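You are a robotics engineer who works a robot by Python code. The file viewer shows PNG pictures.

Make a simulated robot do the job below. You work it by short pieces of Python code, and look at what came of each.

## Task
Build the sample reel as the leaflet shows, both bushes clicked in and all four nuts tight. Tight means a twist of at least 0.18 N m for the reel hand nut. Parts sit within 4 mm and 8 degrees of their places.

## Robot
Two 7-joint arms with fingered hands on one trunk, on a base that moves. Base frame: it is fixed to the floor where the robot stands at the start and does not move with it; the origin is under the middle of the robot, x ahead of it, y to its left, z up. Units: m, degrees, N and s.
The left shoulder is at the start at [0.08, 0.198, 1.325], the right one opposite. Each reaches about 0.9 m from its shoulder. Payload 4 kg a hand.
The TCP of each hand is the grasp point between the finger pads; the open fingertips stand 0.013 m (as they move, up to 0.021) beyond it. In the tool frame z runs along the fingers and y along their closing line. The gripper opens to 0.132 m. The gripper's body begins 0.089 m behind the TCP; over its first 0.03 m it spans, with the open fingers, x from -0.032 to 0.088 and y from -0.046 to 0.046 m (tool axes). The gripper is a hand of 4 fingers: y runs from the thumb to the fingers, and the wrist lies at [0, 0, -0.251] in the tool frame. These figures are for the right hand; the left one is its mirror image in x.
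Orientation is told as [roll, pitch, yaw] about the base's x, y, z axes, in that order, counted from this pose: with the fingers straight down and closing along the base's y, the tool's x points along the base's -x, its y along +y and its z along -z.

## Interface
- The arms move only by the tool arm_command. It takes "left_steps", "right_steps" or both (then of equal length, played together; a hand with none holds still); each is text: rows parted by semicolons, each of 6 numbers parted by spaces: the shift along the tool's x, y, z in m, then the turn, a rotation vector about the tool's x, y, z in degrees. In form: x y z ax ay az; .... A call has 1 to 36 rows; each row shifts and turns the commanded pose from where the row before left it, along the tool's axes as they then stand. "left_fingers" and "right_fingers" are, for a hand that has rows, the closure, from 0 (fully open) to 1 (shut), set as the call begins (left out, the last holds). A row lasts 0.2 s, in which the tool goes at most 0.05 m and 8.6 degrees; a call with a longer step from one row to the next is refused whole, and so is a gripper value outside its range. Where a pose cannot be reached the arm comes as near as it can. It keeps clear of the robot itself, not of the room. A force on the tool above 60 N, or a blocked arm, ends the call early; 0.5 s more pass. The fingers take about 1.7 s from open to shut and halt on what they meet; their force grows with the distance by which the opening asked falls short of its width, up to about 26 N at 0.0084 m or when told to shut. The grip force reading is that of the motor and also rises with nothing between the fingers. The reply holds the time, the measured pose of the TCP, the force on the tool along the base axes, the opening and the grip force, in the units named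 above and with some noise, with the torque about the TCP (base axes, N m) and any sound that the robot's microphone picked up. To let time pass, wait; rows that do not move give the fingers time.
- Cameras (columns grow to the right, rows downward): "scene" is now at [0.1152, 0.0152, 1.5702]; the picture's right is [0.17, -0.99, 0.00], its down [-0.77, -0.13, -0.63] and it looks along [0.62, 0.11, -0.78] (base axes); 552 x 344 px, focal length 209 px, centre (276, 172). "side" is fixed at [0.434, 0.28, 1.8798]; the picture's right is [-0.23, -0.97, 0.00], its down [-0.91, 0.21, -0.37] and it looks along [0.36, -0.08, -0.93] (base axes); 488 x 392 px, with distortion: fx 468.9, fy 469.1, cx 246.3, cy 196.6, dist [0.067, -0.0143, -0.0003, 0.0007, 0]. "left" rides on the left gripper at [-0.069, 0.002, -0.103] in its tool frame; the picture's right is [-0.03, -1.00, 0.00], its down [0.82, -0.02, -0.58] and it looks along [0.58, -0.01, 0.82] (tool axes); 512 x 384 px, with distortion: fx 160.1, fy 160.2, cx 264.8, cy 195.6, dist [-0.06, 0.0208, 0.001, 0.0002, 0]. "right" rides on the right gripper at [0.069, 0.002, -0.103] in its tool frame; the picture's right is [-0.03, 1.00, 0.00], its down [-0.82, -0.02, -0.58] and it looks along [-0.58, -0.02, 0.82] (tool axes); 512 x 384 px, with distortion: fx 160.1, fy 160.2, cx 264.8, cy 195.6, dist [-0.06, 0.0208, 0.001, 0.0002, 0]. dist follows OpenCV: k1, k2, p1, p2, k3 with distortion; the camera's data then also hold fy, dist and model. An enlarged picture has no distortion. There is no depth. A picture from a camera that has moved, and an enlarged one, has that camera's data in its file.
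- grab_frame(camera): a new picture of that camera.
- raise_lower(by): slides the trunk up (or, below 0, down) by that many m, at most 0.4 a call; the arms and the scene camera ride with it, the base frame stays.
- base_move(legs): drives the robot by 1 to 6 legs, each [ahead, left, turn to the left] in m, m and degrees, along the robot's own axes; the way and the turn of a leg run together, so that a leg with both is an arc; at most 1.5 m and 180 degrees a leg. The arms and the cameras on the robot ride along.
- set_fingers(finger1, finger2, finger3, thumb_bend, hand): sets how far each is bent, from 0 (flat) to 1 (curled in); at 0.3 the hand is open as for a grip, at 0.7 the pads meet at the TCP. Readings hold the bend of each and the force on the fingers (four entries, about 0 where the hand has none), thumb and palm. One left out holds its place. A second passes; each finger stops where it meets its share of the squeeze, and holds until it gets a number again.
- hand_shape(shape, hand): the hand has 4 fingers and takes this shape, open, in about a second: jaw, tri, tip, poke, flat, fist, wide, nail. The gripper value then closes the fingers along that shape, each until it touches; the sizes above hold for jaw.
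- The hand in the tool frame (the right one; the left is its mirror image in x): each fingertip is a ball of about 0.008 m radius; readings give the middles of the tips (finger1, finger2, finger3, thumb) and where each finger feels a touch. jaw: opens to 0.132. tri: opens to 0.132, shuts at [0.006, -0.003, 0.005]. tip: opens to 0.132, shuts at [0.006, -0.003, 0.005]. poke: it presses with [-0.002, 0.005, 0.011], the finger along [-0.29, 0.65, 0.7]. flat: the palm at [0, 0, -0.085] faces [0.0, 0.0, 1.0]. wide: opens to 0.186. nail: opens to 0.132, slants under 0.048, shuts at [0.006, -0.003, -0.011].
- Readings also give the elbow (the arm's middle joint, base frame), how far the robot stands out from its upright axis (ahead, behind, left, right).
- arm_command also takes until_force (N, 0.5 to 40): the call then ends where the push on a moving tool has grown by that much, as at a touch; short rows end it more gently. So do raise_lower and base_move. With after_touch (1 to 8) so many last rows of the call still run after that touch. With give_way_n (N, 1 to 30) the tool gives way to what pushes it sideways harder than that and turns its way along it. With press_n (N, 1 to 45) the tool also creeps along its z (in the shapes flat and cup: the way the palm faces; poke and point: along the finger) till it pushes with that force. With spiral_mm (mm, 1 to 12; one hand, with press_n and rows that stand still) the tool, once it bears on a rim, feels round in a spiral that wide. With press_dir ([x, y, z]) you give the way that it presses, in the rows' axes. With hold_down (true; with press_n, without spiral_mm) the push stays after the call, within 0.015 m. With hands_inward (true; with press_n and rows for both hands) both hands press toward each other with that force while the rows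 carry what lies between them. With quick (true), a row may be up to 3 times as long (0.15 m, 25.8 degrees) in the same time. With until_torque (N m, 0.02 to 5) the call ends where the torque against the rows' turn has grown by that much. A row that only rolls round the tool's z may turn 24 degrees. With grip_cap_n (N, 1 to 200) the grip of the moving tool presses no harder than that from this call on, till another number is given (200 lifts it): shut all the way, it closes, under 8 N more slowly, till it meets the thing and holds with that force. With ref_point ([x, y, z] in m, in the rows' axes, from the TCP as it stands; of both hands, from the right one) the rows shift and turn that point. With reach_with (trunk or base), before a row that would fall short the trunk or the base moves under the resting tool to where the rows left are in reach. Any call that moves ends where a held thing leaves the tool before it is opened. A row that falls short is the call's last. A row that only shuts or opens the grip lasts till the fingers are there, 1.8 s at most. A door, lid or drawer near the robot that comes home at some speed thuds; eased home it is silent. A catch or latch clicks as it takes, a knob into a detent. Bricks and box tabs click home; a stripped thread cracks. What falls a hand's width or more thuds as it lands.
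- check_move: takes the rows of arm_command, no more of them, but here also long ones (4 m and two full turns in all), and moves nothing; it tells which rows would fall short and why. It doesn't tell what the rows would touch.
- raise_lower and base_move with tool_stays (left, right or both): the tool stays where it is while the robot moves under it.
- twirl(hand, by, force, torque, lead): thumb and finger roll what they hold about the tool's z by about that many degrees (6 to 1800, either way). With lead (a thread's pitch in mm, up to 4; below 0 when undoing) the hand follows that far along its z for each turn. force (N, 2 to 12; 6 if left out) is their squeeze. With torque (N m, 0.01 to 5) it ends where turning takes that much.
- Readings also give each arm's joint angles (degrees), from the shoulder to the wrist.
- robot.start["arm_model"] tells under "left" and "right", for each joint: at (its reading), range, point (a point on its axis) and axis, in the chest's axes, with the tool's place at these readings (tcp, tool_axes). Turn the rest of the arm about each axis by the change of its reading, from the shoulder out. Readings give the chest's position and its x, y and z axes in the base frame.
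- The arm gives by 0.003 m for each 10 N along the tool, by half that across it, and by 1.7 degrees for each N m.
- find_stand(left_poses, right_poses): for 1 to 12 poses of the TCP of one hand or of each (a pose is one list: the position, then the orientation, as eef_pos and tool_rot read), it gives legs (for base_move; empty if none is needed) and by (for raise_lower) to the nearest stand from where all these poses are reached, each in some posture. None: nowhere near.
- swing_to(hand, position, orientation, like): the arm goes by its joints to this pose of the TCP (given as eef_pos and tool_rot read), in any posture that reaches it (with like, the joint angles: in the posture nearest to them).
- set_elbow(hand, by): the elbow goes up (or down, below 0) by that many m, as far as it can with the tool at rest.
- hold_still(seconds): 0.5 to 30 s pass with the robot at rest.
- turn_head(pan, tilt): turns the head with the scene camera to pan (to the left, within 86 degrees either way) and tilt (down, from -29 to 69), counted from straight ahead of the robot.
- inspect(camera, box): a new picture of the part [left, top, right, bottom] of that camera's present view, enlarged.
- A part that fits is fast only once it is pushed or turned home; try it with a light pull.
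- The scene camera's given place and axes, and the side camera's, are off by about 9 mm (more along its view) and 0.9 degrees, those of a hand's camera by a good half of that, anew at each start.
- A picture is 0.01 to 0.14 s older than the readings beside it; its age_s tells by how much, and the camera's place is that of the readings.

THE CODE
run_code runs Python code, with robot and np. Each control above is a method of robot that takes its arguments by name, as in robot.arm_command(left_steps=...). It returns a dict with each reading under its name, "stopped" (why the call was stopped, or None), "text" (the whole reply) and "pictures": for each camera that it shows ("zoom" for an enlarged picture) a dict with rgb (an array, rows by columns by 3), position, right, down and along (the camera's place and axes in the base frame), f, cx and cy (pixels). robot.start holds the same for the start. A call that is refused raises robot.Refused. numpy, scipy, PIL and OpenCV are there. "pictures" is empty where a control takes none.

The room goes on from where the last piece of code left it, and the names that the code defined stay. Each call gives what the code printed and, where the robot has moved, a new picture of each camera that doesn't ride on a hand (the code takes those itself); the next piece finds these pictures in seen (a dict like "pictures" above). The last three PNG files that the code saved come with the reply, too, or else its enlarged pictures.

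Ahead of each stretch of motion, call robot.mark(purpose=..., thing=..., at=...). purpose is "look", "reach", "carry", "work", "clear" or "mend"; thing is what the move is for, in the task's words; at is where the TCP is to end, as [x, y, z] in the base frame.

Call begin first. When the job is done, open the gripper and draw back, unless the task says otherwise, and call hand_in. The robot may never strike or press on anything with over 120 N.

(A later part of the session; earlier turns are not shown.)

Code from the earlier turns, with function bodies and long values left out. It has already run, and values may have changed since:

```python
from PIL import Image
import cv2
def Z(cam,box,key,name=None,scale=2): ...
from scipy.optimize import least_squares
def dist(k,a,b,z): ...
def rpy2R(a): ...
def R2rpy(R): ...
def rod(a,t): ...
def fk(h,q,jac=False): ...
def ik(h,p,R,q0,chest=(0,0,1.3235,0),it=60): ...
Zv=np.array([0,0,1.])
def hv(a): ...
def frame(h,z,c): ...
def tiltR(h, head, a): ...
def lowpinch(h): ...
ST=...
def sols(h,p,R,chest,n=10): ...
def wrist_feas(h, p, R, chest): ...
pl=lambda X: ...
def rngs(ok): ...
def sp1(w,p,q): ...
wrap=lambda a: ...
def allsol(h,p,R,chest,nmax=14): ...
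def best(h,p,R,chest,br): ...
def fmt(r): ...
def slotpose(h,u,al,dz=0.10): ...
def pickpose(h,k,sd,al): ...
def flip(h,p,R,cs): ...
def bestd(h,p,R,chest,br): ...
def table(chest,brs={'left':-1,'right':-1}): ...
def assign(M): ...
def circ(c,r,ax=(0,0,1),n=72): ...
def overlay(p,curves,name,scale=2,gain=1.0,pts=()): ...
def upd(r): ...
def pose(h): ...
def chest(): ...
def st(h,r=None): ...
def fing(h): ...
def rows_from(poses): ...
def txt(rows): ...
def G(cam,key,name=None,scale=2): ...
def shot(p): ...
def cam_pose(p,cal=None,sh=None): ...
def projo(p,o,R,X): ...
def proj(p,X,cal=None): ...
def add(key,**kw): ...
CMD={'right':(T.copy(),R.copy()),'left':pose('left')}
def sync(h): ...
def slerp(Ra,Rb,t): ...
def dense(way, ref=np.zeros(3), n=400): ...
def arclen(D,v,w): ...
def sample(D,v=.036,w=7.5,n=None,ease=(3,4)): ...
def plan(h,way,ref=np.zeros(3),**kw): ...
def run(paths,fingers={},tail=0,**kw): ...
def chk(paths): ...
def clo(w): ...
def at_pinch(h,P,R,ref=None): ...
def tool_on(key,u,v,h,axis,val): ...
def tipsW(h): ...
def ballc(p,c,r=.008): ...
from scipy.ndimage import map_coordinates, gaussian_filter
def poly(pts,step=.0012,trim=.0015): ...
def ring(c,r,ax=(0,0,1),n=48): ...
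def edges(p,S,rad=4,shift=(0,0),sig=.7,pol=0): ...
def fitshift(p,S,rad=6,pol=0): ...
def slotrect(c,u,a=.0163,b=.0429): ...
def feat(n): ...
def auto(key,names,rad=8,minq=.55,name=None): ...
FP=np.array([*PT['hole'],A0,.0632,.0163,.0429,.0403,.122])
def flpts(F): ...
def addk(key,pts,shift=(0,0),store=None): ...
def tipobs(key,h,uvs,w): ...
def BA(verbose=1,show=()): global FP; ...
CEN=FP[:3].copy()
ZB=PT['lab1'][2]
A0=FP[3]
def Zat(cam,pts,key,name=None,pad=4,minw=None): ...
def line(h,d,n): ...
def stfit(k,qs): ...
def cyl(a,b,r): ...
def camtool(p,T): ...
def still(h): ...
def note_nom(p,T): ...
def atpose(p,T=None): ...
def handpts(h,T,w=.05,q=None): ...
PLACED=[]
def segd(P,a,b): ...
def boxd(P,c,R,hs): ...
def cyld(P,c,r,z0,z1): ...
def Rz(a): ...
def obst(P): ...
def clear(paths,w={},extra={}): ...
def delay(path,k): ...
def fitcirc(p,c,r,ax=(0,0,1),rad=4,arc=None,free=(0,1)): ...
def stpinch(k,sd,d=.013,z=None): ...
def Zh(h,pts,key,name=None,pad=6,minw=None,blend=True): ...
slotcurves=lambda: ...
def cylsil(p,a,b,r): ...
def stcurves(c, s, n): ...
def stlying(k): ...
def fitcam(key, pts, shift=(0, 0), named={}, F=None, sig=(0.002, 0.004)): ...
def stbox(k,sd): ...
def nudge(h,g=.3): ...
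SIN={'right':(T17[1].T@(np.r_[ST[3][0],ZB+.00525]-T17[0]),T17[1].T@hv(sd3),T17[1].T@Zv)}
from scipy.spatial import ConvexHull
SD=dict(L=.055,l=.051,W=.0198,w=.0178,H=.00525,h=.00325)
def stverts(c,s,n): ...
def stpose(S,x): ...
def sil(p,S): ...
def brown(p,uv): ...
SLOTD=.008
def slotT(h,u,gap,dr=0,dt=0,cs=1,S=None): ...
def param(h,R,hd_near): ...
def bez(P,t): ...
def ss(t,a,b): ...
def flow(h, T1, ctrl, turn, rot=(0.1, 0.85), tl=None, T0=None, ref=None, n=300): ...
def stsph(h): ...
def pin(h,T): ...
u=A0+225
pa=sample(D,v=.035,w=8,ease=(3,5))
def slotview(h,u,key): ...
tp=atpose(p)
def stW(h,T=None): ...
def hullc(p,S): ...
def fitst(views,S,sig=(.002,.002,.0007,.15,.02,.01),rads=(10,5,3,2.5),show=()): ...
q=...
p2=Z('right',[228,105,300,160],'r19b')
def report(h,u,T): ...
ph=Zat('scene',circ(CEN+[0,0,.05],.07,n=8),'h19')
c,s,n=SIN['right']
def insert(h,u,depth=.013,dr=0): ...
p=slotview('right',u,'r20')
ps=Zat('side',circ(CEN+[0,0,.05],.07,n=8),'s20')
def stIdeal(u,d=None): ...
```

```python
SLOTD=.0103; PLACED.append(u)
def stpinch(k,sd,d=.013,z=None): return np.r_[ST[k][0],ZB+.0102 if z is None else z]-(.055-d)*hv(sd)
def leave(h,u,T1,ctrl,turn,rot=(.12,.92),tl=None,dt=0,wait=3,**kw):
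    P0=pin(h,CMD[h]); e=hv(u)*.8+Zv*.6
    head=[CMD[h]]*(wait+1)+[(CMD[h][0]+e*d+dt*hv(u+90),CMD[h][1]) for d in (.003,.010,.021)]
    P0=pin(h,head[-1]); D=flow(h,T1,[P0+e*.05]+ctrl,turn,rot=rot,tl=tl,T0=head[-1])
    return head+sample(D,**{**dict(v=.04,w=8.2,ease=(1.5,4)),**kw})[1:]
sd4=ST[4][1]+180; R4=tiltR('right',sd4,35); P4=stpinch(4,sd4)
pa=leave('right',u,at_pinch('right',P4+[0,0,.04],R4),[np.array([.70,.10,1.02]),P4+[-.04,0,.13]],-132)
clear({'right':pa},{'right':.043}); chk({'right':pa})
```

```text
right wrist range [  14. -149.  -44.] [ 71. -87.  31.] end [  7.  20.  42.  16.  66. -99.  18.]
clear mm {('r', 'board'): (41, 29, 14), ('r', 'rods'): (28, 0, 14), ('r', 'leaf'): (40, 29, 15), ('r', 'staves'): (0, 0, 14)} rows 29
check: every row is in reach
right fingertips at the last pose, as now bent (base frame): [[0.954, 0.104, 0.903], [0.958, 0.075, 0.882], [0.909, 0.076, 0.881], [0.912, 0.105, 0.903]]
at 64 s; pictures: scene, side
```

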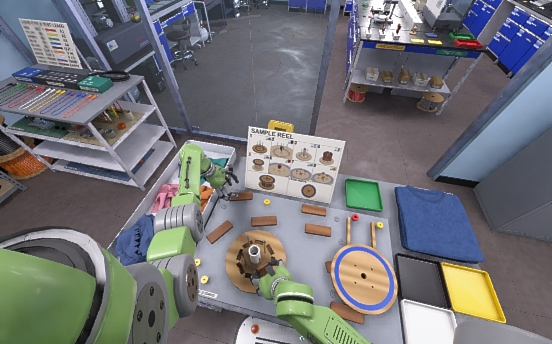

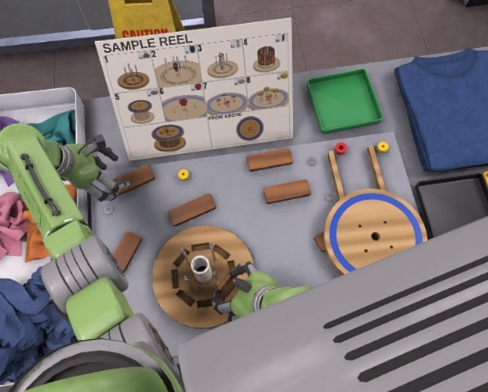

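```python
robot.mark(purpose='clear',thing='stave',at=CMD['right'][0].tolist())
r=run({'right':still('right')},{'right':clo(.043)}); fing('right')
ps=Zat('side',[CEN+FP[4]*hv(u)+[a,b,.08] for a in(-.04,.04) for b in(-.04,.04)],'s21')
overlay(ps,[hullc(ps,stIdeal(u)),hullc(ps,stIdeal(u+45)),hullc(ps,stIdeal(u-45))],'b.png',gain=1.3)
p=Z('right',[215,165,310,235],'r21','a.png')
```

```text
right t 64.9 pos [0.6209, 0.2719, 0.9276] rot [0.2, -31.0, 41.2] F [-0.6, 0.1, -1.1] M [0.02, 0.0, -0.05] w 0.0408 gf 0.1 q [-62.3, -40.4, 31.1, 111.0, 14.0, -86.2, -43.5] stopped: None
   err mm [ 2.1053  1.0706 -0.8866] deg [0.0305 0.0949 0.2005] rows 1
TEXT: ["right joints allow a turn about the tool's z of: [210.0, -130.0]"]
right tips [[0.0188, 0.0307, 0.0051], [-0.0174, 0.0245, 0.0037], [-0.0176, -0.0246, 0.0037], [0.0181, -0.0282, 0.0048]] ff [0.1, 15.2, 15.1, 0.1, 0.0, 0.1] bend [0.57, 0.6, 0.6, 0.58] [('right_touch', [None, [-0.0179, 0.0197, 0.0039], [-0.0179, -0.0207, 0.0034], None])]
at 65 s; pictures: scene, side, b.png, a.png
```

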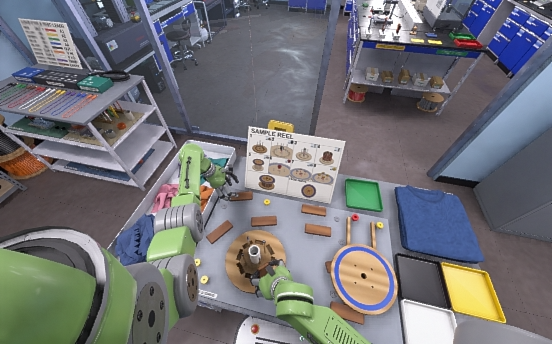

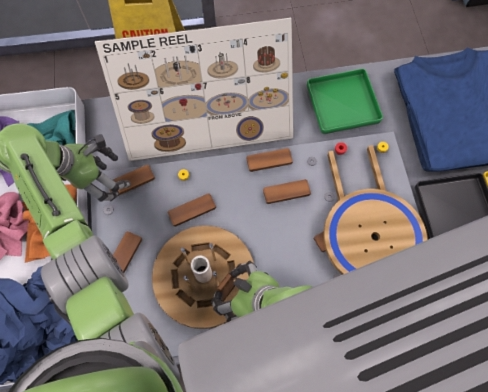

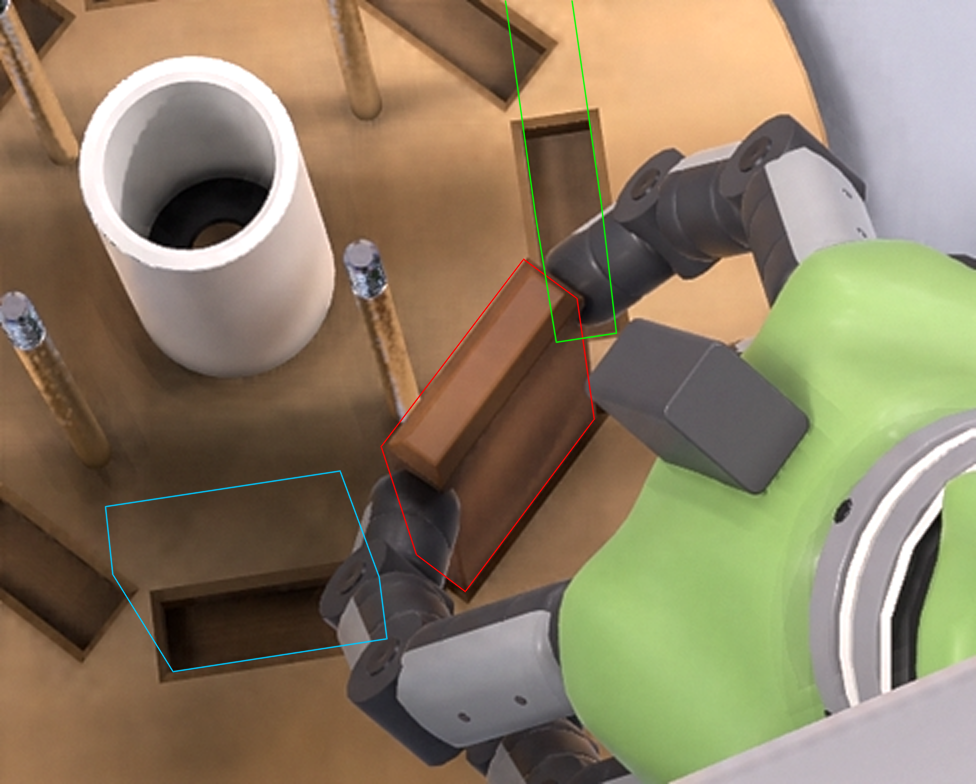

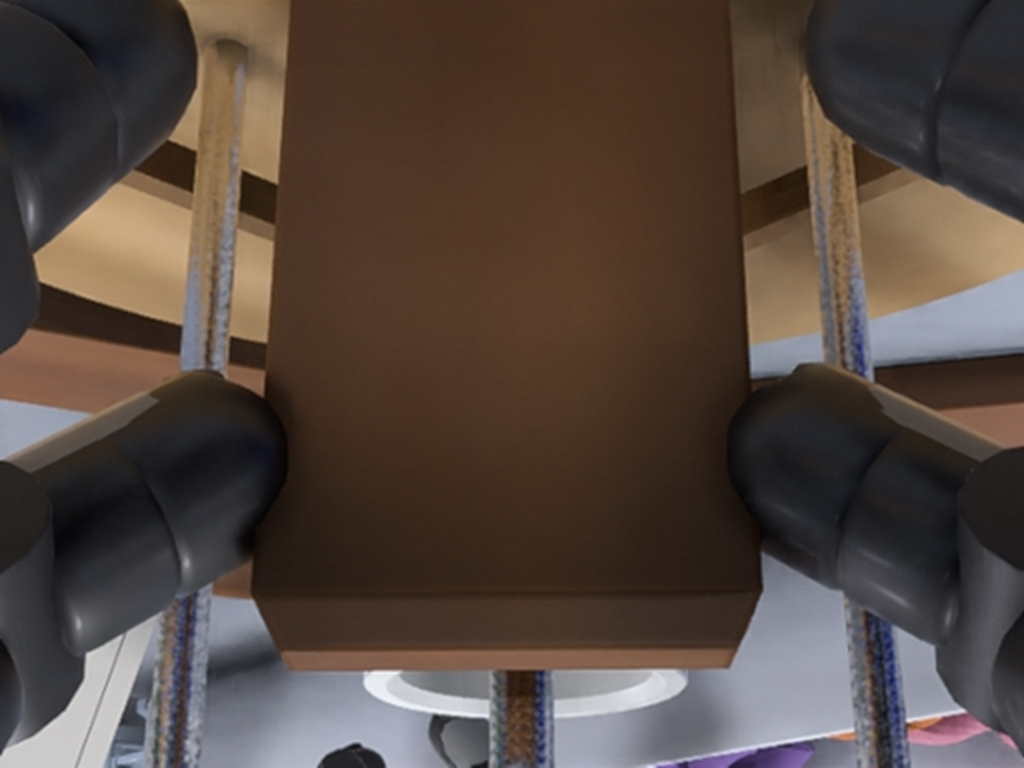

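```python
r=upd(robot.hold_still(seconds=1.0)); st('right'); fing('right')
p=Z('right',[215,165,310,235],'r21','a.png')
```

```text
right t 65.9 pos [0.6209, 0.2719, 0.9276] rot [0.2, -31.0, 41.2] F [0.5, -0.5, -0.2] M [0.0, -0.01, -0.02] w 0.0407 gf 0.0 q [-62.3, -40.4, 31.1, 111.0, 14.0, -86.2, -43.5] stopped: None
right tips [[0.0188, 0.0307, 0.0051], [-0.0174, 0.0245, 0.0037], [-0.0176, -0.0246, 0.0037], [0.0181, -0.0282, 0.0048]] ff [0.1, 9.5, 9.4, 0.0, 0.1, 0.0] bend [0.57, 0.6, 0.6, 0.58] [('right_touch', [None, [-0.0179, 0.0198, 0.0048], [-0.0177, -0.0202, 0.0038], None])]
at 66 s; pictures: scene, side, a.png
```

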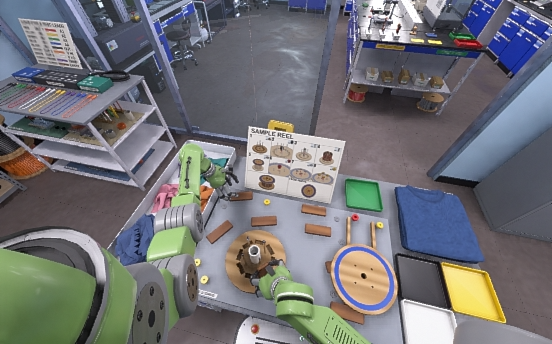

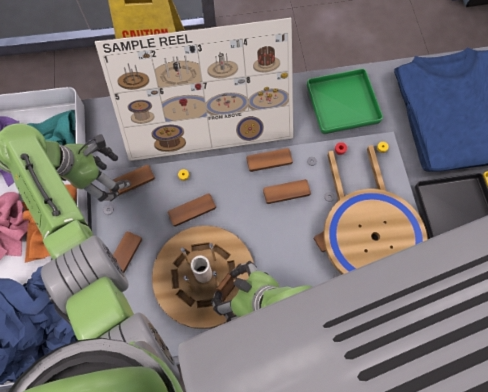

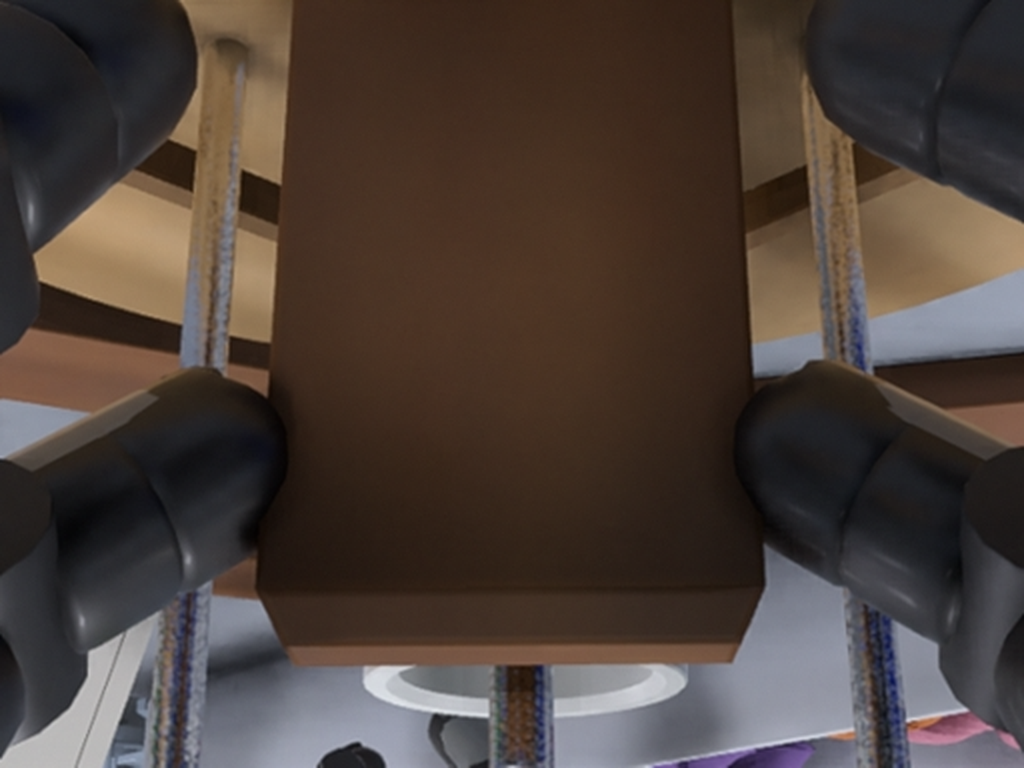

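```python
r=upd(robot.set_fingers(hand='right',finger2=0.58,finger3=0.58)); st('right'); fing('right')
p=Z('right',[215,165,310,235],'r22','a.png')
ps=Zat('side',[CEN+FP[4]*hv(u)+[a,b,.08] for a in(-.04,.04) for b in(-.04,.04)],'s22')
overlay(ps,[hullc(ps,stIdeal(u))],'b.png',gain=1.3)
```

```text
right t 67.1 pos [0.6209, 0.2719, 0.9277] rot [0.2, -31.0, 41.2] F [-0.1, 0.1, 0.0] M [-0.03, -0.02, 0.01] w 0.0436 gf 0.1 q [-62.3, -40.4, 31.1, 111.0, 14.0, -86.2, -43.5] stopped: None
right tips [[0.0188, 0.0307, 0.0051], [-0.0185, 0.0301, 0.0049], [-0.0183, -0.0301, 0.0045], [0.0181, -0.0282, 0.0048]] ff [0.0, 0.0, 0.1, 0.0, 0.0, 0.1] bend [0.57, 0.57, 0.57, 0.58] [('right_touch', [None, [-0.0179, 0.0198, 0.0048], [-0.0177, -0.0202, 0.0038], None])]
at 67 s; pictures: scene, side, a.png, b.png
```

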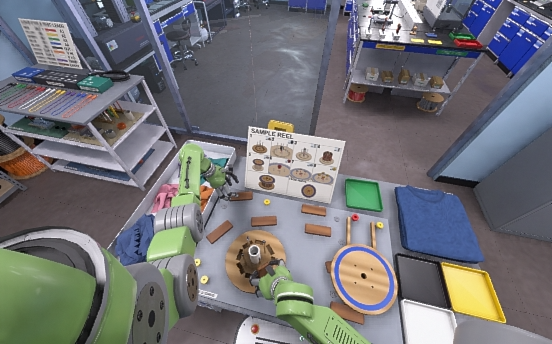

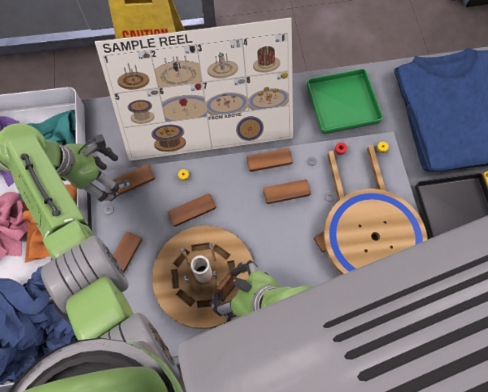

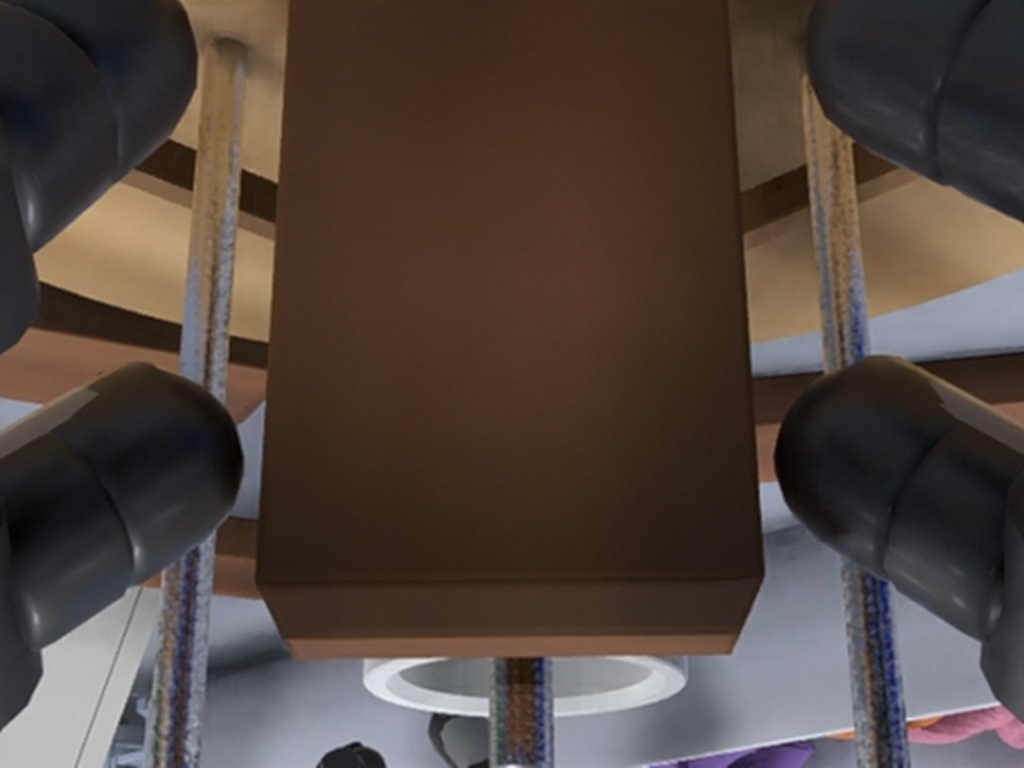

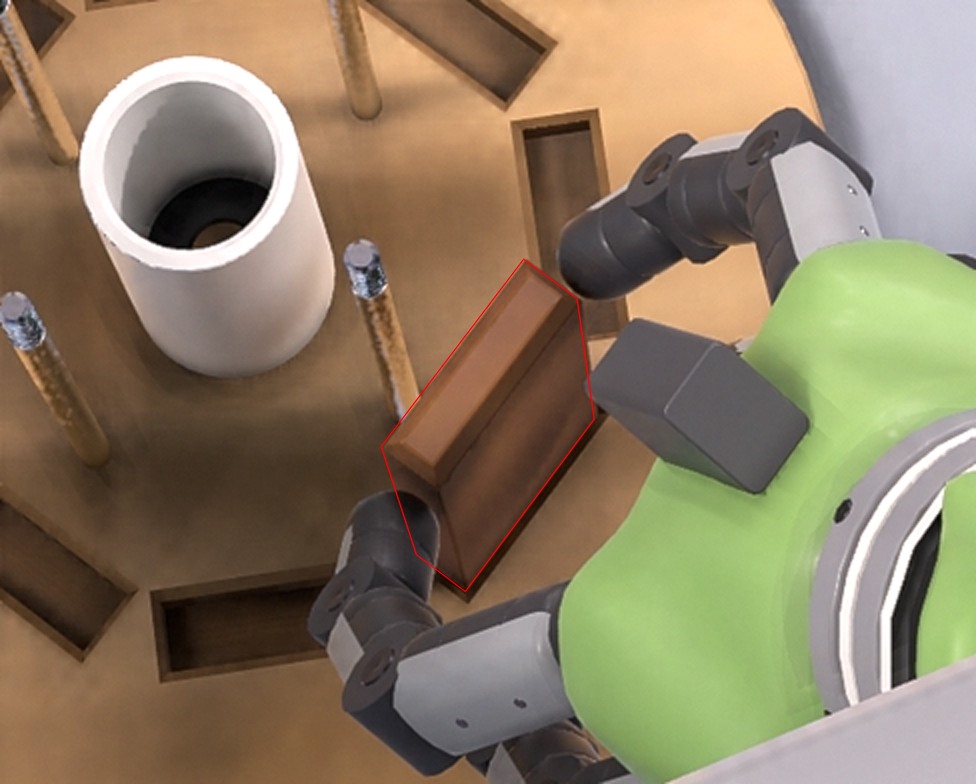

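```python
pa=leave('right',u,at_pinch('right',P4+[0,0,.04],R4),[np.array([.70,.10,1.02]),P4+[-.04,0,.13]],-132,wait=0)
robot.mark(purpose='reach',thing='stave',at=pa[-1][0].tolist())
r=run({'right':pa}); nudge('right')
def lookst(h,k,sd,key,name='a.png'):
    p=Zh(h,stbox(k,sd),key); S=(np.r_[ST[k][0],ZB+SD['H']],hv(sd),Zv)
    S2=fitst([p],S,sig=(.003,.003,.0005,.003,.03,.003),show=[name]); ST[k]=(tuple(S2[0][:2]),ST[k][1]+wrap(np.degrees(np.arctan2(S2[1][1],S2[1][0]))-sd)); print(ST[k]); return p
lookst('right',4,sd4,'r23')
def lookring(name='b.png',cam='side'):
    ps=Zat(cam,circ(CEN+[0,0,.06],.08,n=8),'ring'); overlay(ps,[hullc(ps,stIdeal(u_)) for u_ in PLACED],name,gain=1.3)
lookring()
```

```text
right t 72.8 pos [0.9314, 0.0877, 0.8958] rot [0.0, 34.7, -90.8] F [-0.1, -0.6, -0.5] M [0.03, -0.02, 0.02] w 0.0437 gf 0.0 q [6.7, 18.1, 35.9, 27.5, 67.6, -104.5, 22.9] stopped: None
   err mm [-1.4006  1.6352 -0.8621] deg [-0.3     0.0045  0.1   ] rows 26
TEXT: ["right joints allow a turn about the tool's z of: [160.0, -200.0]"]
fit shift s,t,n mm [-0.2223 -0.4183  0.1134] pitch,yaw,roll deg [ 0.857  -0.3428  0.0118] pts [265] rms 0.44
((np.float64(0.9339376536747008), np.float64(0.11588613478181499)), np.float64(-91.24269046151616))
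at 73 s; pictures: scene, side, a.png, b.png
```

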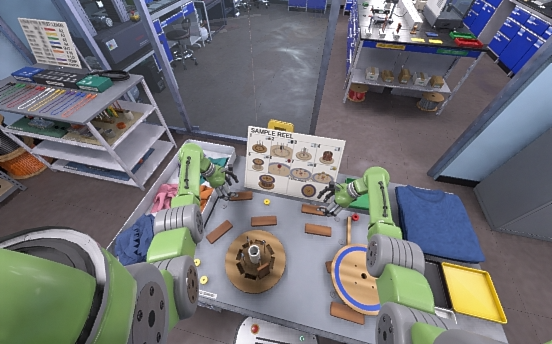

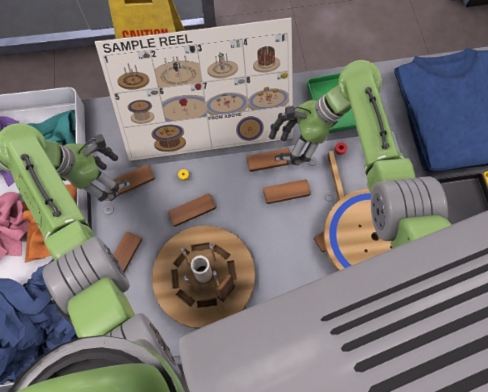

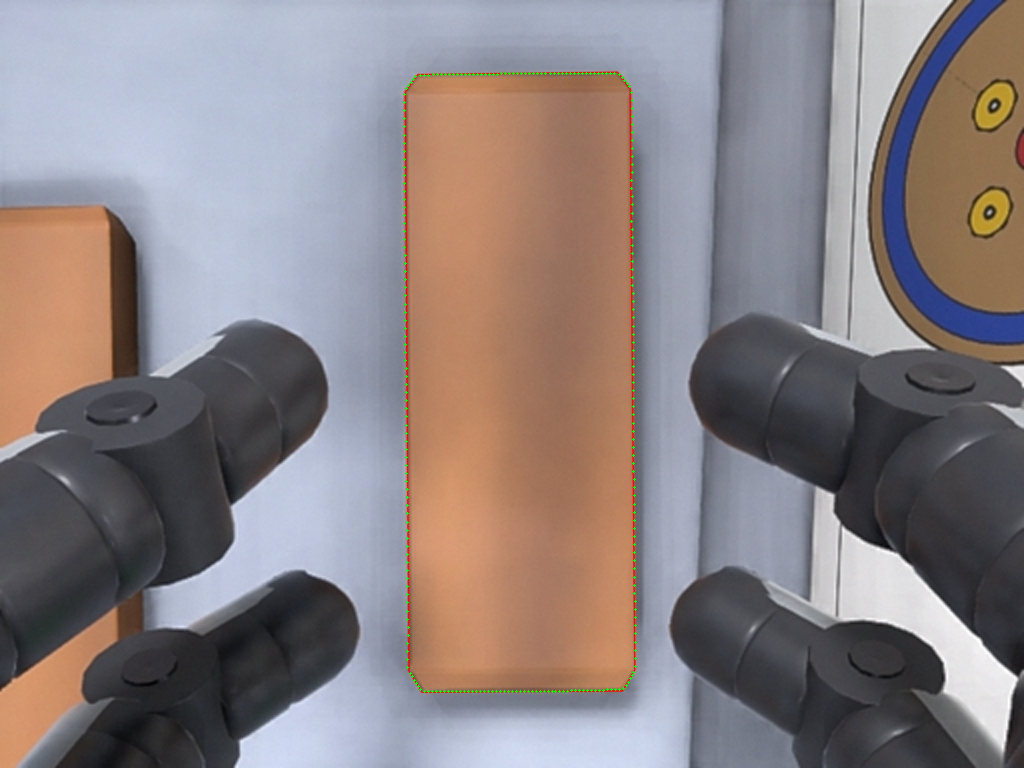

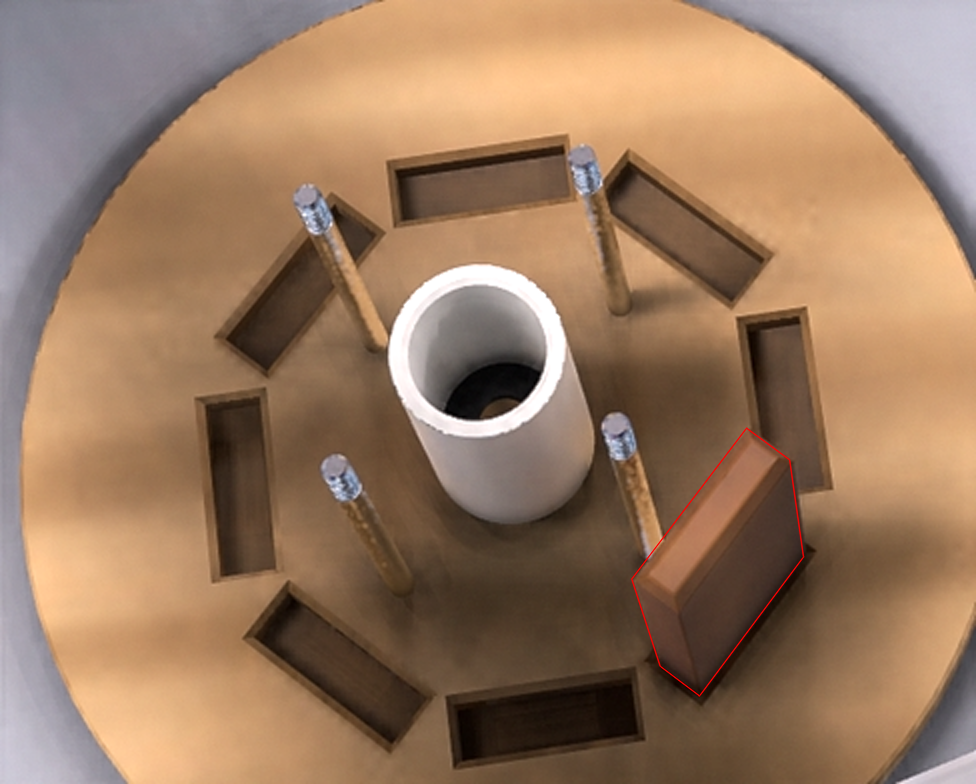

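```python
def down(h,k,sd,al,key,cs=1):
    R=tiltR(h,sd,al); P=stpinch(k,sd,.012,ZB+.011); T=flip(h,*at_pinch(h,P,R),cs)
    pa=plan(h,[(T[0]+[0,0,.015],T[1]),T],v=.011,ease=(2,3))
    robot.mark(purpose='reach',thing='stave',at=pa[-1][0].tolist())
    r=run({h:pa},{h:clo(.054)}); nudge(h)
    p=lookst(h,k,sd,key); T=p['T']; sd=sd+wrap(ST[k][1]-sd+90)%180-90
    S=(T[1].T@(np.r_[ST[k][0],ZB+SD['H']]-T[0]),T[1].T@hv(sd),T[1].T@Zv); print('in tool',S)
    SIN[h]=stpose(S,np.array([0,0,.001,np.radians(4),0,0]))
sd4=ST[4][1]+180
down('right',4,sd4,35,'r24')
def carry(h,u,ctrl,turn,rot=(.05,.85),tl=(0.03,.6),dr=0,lean=0,**kw):
    T0=CMD[h]; head=[T0]*4+[(T0[0]+[0,0,z],T0[1]) for z in (.003,.012)]
    T1=slotT(h,u,.012,dr); P1=pin(h,T1); P0=pin(h,head[-1])
    D=flow(h,T1,[P0+[0,0,.12]]+ctrl+[P1+.07*hv(u)+[0,0,.035],P1+.006*hv(u)+[0,0,.03]],turn,rot=rot,tl=tl,T0=head[-1])
    return head+sample(D,**{**dict(v=.036,w=8.2,ease=(1.5,4.5)),**kw})[1:]
u=A0+270
pa=carry('right',u,[np.array([.80,.10,1.02])],177)
clear({'right':pa},{'right':.035},{'right':stsph('right')}); chk({'right':pa})
```

```text
right t 74.7 pos [0.9336, 0.0848, 0.8589] rot [-0.2, 35.3, -91.4] F [0.6, -0.5, 0.3] M [0.01, -0.03, -0.01] w 0.0532 gf 0.1 q [7.0, 25.2, 25.1, 23.9, 64.9, -96.6, 15.4] stopped: None
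   err mm [0.3373 0.0297 1.4379] deg [ 0.3037  0.1566 -0.0422] rows 7
TEXT: ["right joints allow a turn about the tool's z of: [160.0, -190.0]"]
fit shift s,t,n mm [-0.9446  0.8115 -0.082 ] pitch,yaw,roll deg [0.7811 0.1909 0.0198] pts [267] rms 0.48
((np.float64(0.9329633382550508), np.float64(0.11490380035931362)), np.float64(-91.05169218700766))
in tool (array([ 0.0124, -0.0014,  0.034 ]), array([ 0.8172, -0.0033,  0.5764]), array([ 0.5764, -0.0024, -0.8172]))
right wrist range [   2. -126. -137.] [ 81. -54.  27.] end [ -11.  -40.   43.   92.   79.  -98. -137.]
clear mm {('r', 'board'): (-7, 0, 50), ('r', 'rods'): (28, 35, 14), ('r', 'base'): (10, 35, 48), ('r', 'leaf'): (23, 0, 15), ('r', 'staves'): (3, 35, 14)} rows 35
check: every row is in reach
right fingertips at the last pose, as now bent (base frame): [[0.642, 0.24, 0.928], [0.643, 0.263, 0.956], [0.713, 0.258, 0.956], [0.712, 0.235, 0.928]]
at 75 s; pictures: scene, side, a.png
```

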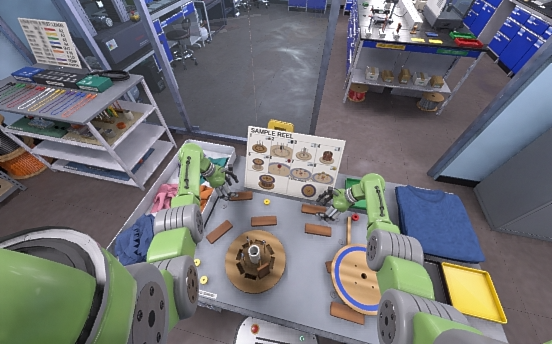

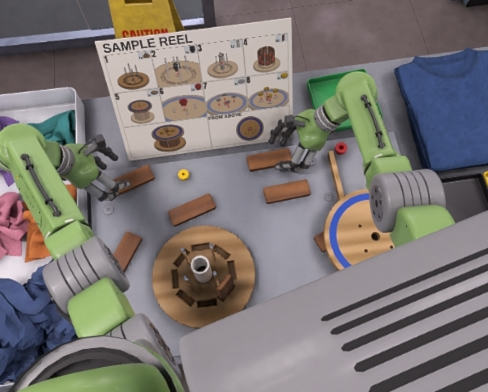

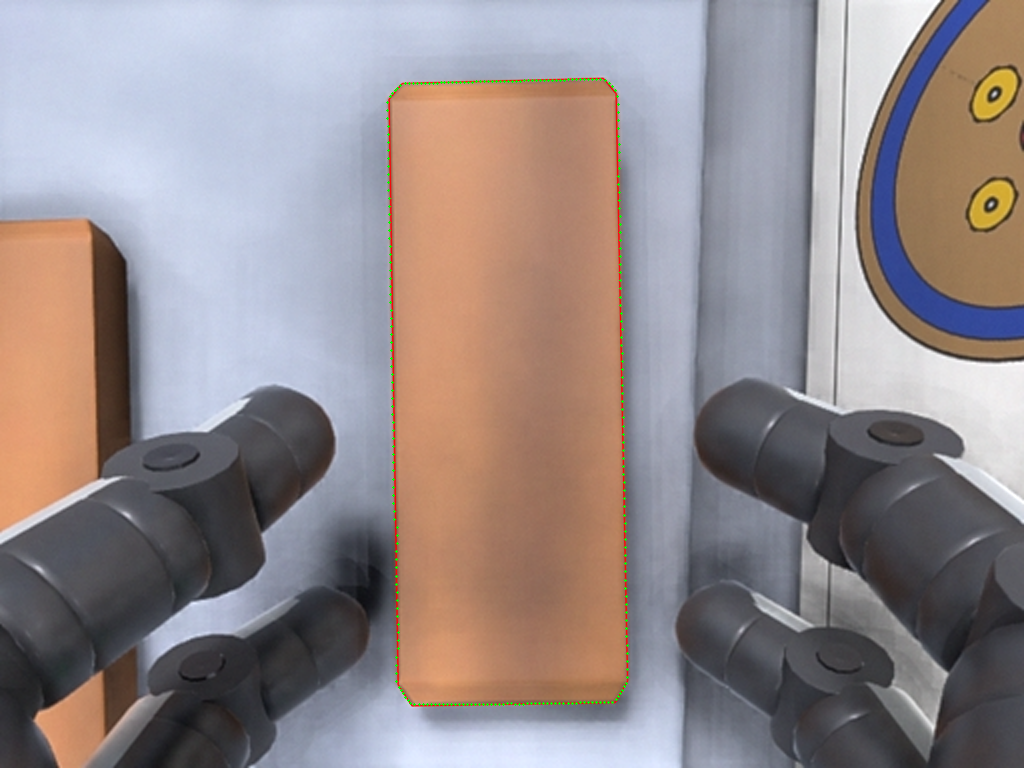

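```python
def carry(h,u,ctrl,turn,rot=(.05,.85),tl=(0.03,.6),dr=0,dz=0,**kw):
    c,s,n=SIN[h]; T0=CMD[h]; dy=(c-s*.043)[1]; T0b=(T0[0]+T0[1][:,1]*dy+[0,0,dz],T0[1]); SIN[h]=(c-[0,dy,0]-T0[1].T@np.array([0,0,dz]),s,n)
    head=[T0]+[T0b]*4+[(T0b[0]+[0,0,z],T0[1]) for z in (.004,.014)]
    T1=slotT(h,u,.012,dr); P1=pin(h,T1); P0=pin(h,head[-1])
    D=flow(h,T1,[P0+[0,0,.12]]+ctrl+[P1+.07*hv(u)+[0,0,.035],P1+.006*hv(u)+[0,0,.03]],turn,rot=rot,tl=tl,T0=head[-1])
    return head+sample(D,**{**dict(v=.036,w=8.4,ease=(1.5,4.5)),**kw})[1:]
pa=carry('right',u,[np.array([.80,.10,1.02])],177,dz=-.0007,dr=.002)
robot.mark(purpose='carry',thing='stave',at=pa[-1][0].tolist())
r=run({'right':pa},{'right':clo(.026)},grip_cap_n=15); fing('right'); nudge('right')
def hoverlook(h,u,key,cs=1):
    p=slotview(h,u,key); c=CEN+FP[4]*hv(u)
    p2=Zat(h,[c+a*hv(u+90)+b*hv(u)+[0,0,z] for a in(-.032,.032) for b,z in((.012,0),(0,.03))],key+'b')
    SIN[h]=fitst([atpose(p)],SIN[h],rads=(16,8,4,2.5)); SIN[h]=fitst([atpose(p),atpose(p2)],SIN[h],rads=(4,2.5))
    overlay(p,[hullc(p,stW(h,p['T']))],'a.png',gain=1.4); report(h,u,p['T']); print('alpha',np.degrees(np.arcsin(SIN[h][1][2])))
    D={k:np.round(proj(p,v)*2).astype(int).tolist() for k,v in flpts(FP).items() if k[0]=='k'}; print({k:v for k,v in D.items() if 0<v[0]<1024 and 0<v[1]<768})
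    return p
p=hoverlook('right',u,'r25'); lookring()
```

```text
right t 82.1 pos [0.6767, 0.243, 0.9441] rot [0.2, -51.0, 85.7] F [0.5, 0.5, -0.7] M [-0.02, 0.0, 0.0] w 0.027 gf 0.1 q [-10.9, -35.9, 34.8, 96.9, 79.7, -99.0, -135.8] stopped: None
   err mm [-1.012   0.2897 -1.835 ] deg [ 0.1914 -0.0699 -0.098 ] rows 35
TEXT: ["right joints allow a turn about the tool's z of: [330.0, -40.0]"]
right tips [[0.0181, 0.0209, 0.0055], [-0.018, 0.0234, 0.0064], [-0.0187, -0.0219, 0.0054], [0.018, -0.0206, 0.0054]] ff [0.0, 14.4, 14.8, 0.0, 0.0, 0.0] bend [0.62, 0.61, 0.61, 0.62] [('right_touch', [None, [-0.0176, 0.0213, 0.0058], [-0.0179, -0.0189, 0.0049], None])]
fit shift s,t,n mm [ 2.7982 -1.293  -4.1097] pitch,yaw,roll deg [14.0307 -0.8909 -0.1632] pts [110] rms 0.64
fit shift s,t,n mm [-0.0707  0.116  -0.0275] pitch,yaw,roll deg [-0.5255 -0.275  -0.1736] pts [118, 8] rms 0.69
foot r,t,z mm [-25.8737  -3.1932  12.1646] lean out,side, twist deg [13.5281  1.0804  0.1654]
alpha 52.68393730947347
{'k00': [290, 309], 'k01': [235, 234], 'k02': [298, 232], 'k03': [342, 308], 'k10': [426, 360], 'k11': [321, 327], 'k12': [346, 311], 'k13': [454, 347], 'k20': [579, 362], 'k21': [465, 364], 'k22': [460, 348], 'k23': [581, 345], 'k30': [718, 318], 'k31': [616, 355], 'k32': [587, 344], 'k33': [690, 303], 'k40': [794, 220], 'k41': [747, 298], 'k42': [695, 300], 'k43': [730, 222], 'k50': [684, 98], 'k51': [789, 188], 'k52': [728, 217], 'k53': [620, 139], 'k60': [390, 84], 'k61': [618, 78], 'k62': [610, 136], 'k63': [405, 141], 'k70': [235, 202], 'k71': [326, 107], 'k72': [396, 144], 'k73': [299, 227]}
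at 84 s; pictures: scene, side, a.png, b.png
```

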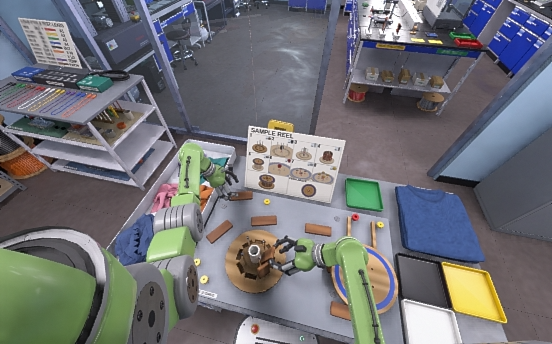

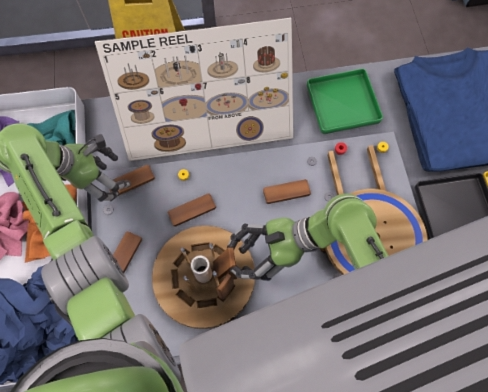

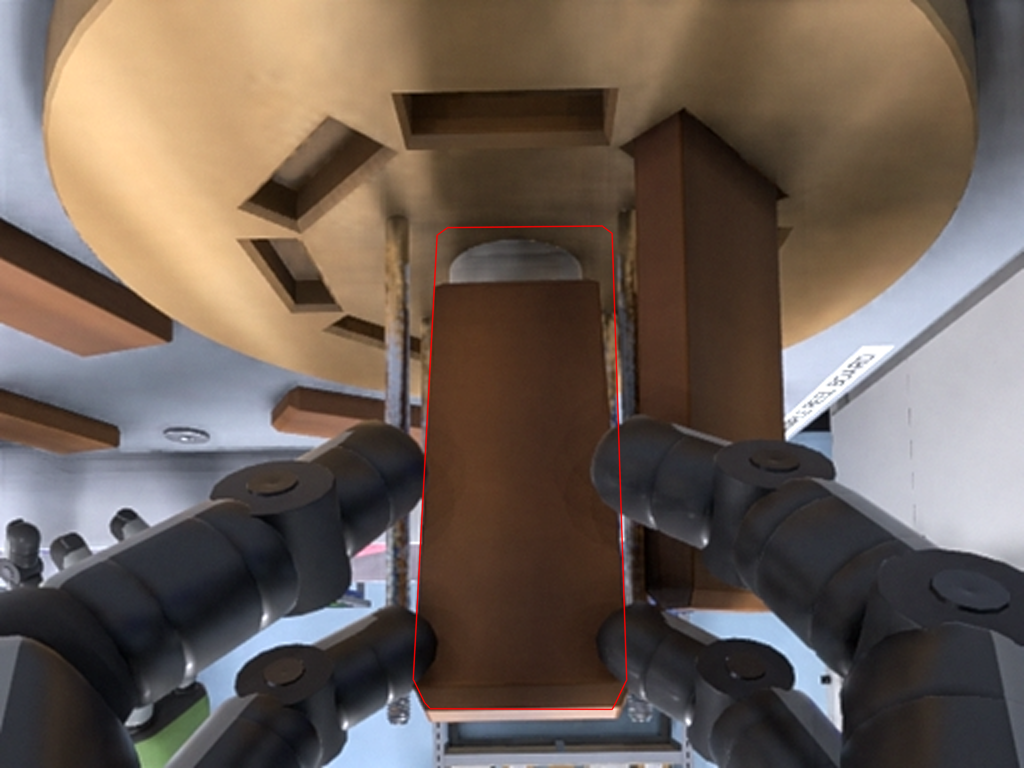

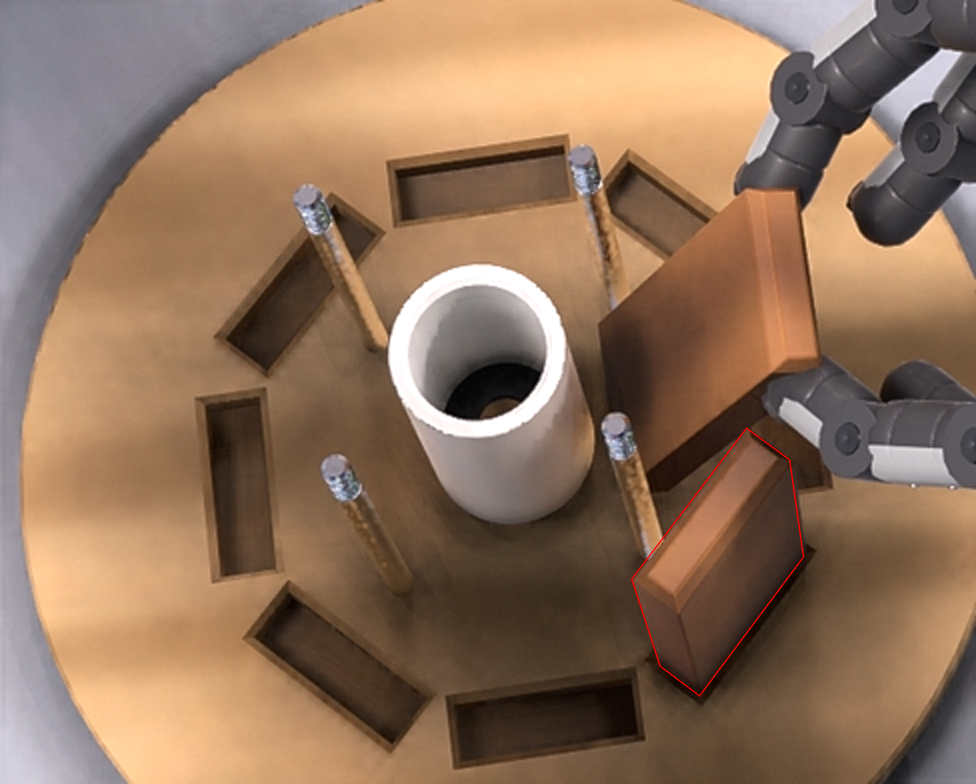

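```python
def inhand(h,views,S,show=(),span=(-6,50)):
    # coarse search of the droop, then the edge fit
    bestS=None
    for a in np.arange(span[0],span[1],1.5):
        Sx=stpose(S,np.array([0,0,0,np.radians(a),0,0])); sc=0
        for p in views:
            E=sil(p,Sx); V=stverts(*Sx); i=E[:,0].astype(int); j=E[:,1].astype(int); t=E[:,2:3]; P=V[i]*(1-t)+V[j]*t; Tn=V[j]-V[i]; Tn/=np.linalg.norm(Tn,axis=1)[:,None]
            m=((P-Sx[0])@Sx[1]>.049); e,n,ok,gm=edges(p,np.stack([P[m],Tn[m]],1),3.5)
            out=np.sign(((proj(p,P[m])-proj(p,Sx[0]))*n).sum(1))[:,None]*n
            rg=lambda uv:np.divide(*[map_coordinates(p['rgb'][...,k].astype(float),[uv[:,1],uv[:,0]],order=1,mode='nearest')+3 for k in (0,1)])
            sc+=np.mean(ok*brown(p,e-2.5*out)*np.clip(rg(e-2.5*out)-rg(e+2.5*out),0,.25))
        if bestS is None or sc>bestS[0]: bestS=(sc,a,Sx)
    print('droop',bestS[:2]); return fitst(views,bestS[2],rads=(8,4,2.5),show=show)
S0=(np.array([0.0124,0,0.034]),np.array([0.8172,-0.0033,0.5764]),np.array([0.5764,-0.0024,-0.8172]))
p=slotview('right',u,'r26'); SIN['right']=inhand('right',[atpose(p)],S0,['a.png']); report('right',u,p['T']); print('alpha',np.degrees(np.arcsin(SIN['right'][1][2])),SIN['right'])
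ps=Zat('side',circ(CEN+[0,0,.06],.08,n=8),'ring'); overlay(ps,[hullc(ps,stW('right',p['T']))],'b.png',gain=1.3)
```

```text
droop (np.float64(0.2489926923630822), np.float64(24.0))
fit shift s,t,n mm [ 1.4039 -0.8113  0.1737] pitch,yaw,roll deg [1.309  0.1787 0.1854] pts [130] rms 0.5
foot r,t,z mm [-36.1659  -0.6753  17.8512] lean out,side, twist deg [20.9648 -0.2852 -0.2485]
alpha 60.50944020612179 (array([-0.0015,  0.0007,  0.0462]), array([ 0.4923, -0.0051,  0.8704]), array([ 0.8704, -0.0004, -0.4923]))
at 88 s; pictures: a.png, b.png
```

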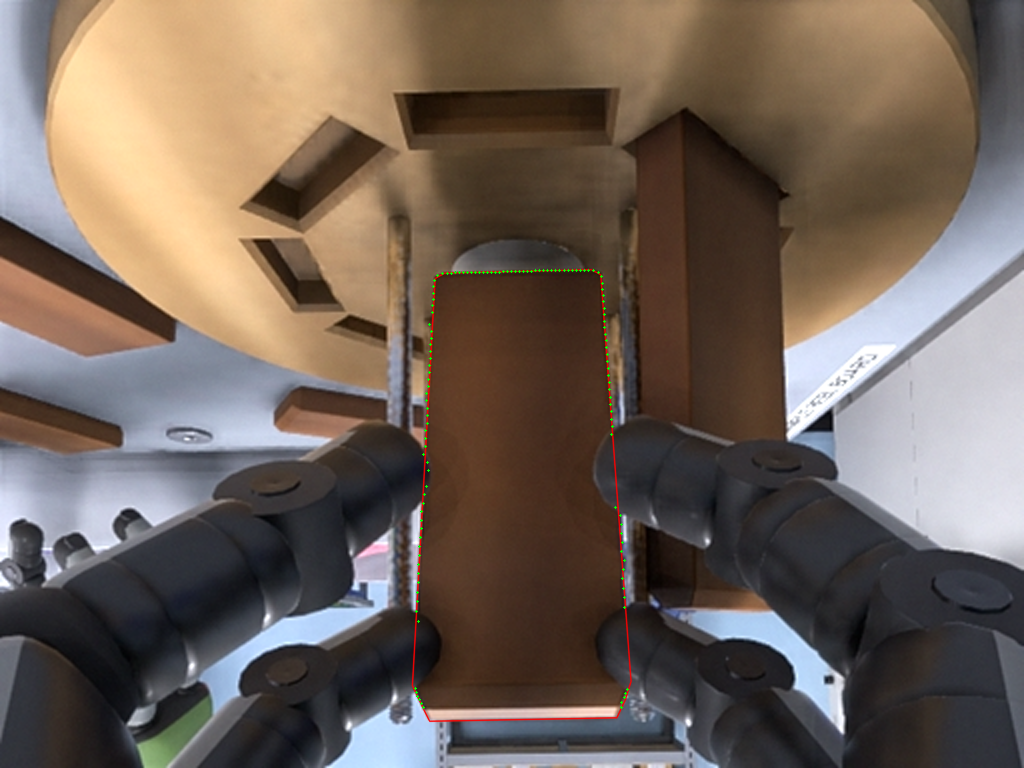

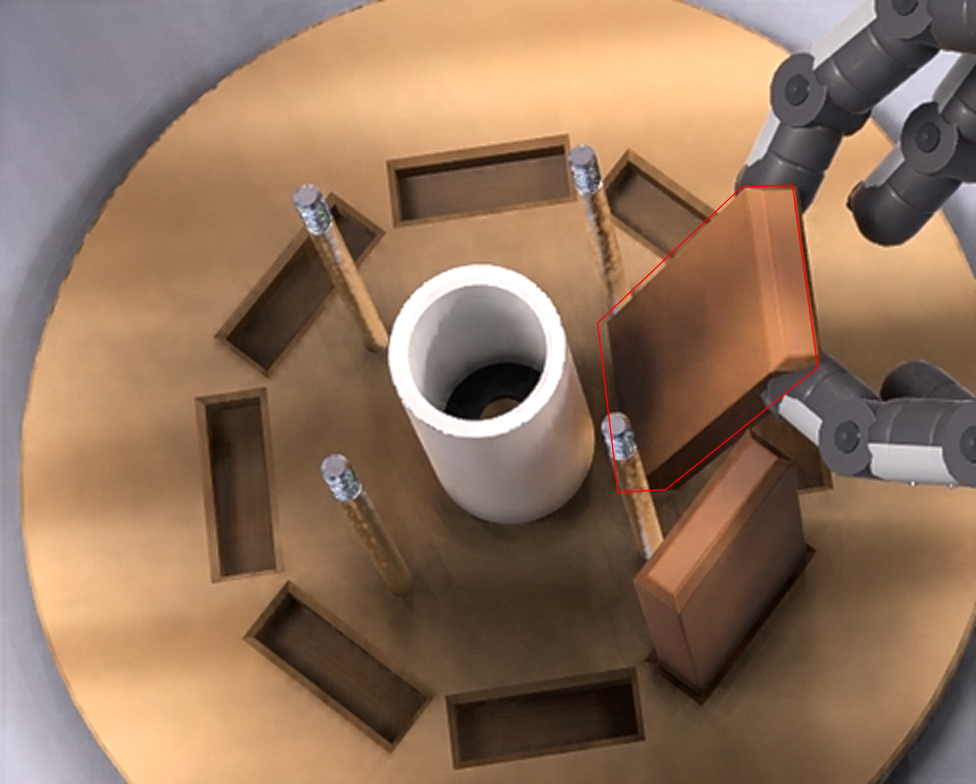

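```python
SIN['right']=stpose(SIN['right'],np.array([0,0,0,np.radians(-1.2),0,0]))
T1=slotT('right',u,.011,.001); pa=plan('right',[T1],lowpinch('right'),w=5,ease=(2,2))
robot.mark(purpose='carry',thing='stave',at=pa[-1][0].tolist())
r=run({'right':pa}); fing('right'); nudge('right')
def hoverlook(h,u,key,span=(-4,5)):
    p=slotview(h,u,key); c=CEN+FP[4]*hv(u)
    p2=Zat(h,[c+a*hv(u+90)+b*hv(u)+[0,0,z] for a in(-.032,.032) for b,z in((.012,0),(0,.03))],key+'b')
    SIN[h]=inhand(h,[atpose(p),atpose(p2)],SIN[h],span=span)
    overlay(p,[hullc(p,stW(h,p['T']))],'a.png',gain=1.4); report(h,u,p['T']); print('alpha',np.degrees(np.arcsin(SIN[h][1][2])))
    return p
p=hoverlook('right',u,'r27')
def lookring(name='b.png',cam='side',h=None,T=None):
    ps=Zat(cam,circ(CEN+[0,0,.06],.08,n=8),'ring'); overlay(ps,[hullc(ps,stIdeal(u_)) for u_ in PLACED]+([hullc(ps,stW(h,T))] if h else []),name,gain=1.3)
lookring(h='right',T=p['T'])
```

```text
right t 89.7 pos [0.6786, 0.2409, 0.9524] rot [0.2, -30.5, 85.9] F [-0.4, -0.5, -0.6] M [-0.06, 0.03, 0.02] w 0.027 gf 0.0 q [-24.2, -35.2, 44.3, 97.8, 63.0, -111.4, -111.4] stopped: None
   err mm [ 0.1041  1.495  -0.7811] deg [-0.2001 -0.1075 -0.0835] rows 7
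TEXT: ["right joints allow a turn about the tool's z of: [300.0, -60.0]"]
right tips [[0.0181, 0.0209, 0.0055], [-0.0183, 0.0224, 0.0052], [-0.0187, -0.0219, 0.0054], [0.018, -0.0206, 0.0054]] ff [0.1, 19.4, 19.3, 0.1, 0.0, 0.1] bend [0.62, 0.62, 0.62, 0.62] [('right_touch', [None, [-0.0178, 0.0204, 0.0044], [-0.0182, -0.0205, 0.005], None])]
droop (np.float64(0.3092990306866117), np.float64(0.5))
fit shift s,t,n mm [0.0065 0.2304 2.7178] pitch,yaw,roll deg [ 1.9453  0.1027 -0.2648] pts [212, 200] rms 0.44
foot r,t,z mm [-1.5059  0.9992 11.2975] lean out,side, twist deg [ 2.3357 -0.2296  0.2082]
alpha 61.754102739785786
at 91 s; pictures: scene, side, a.png, b.png
```

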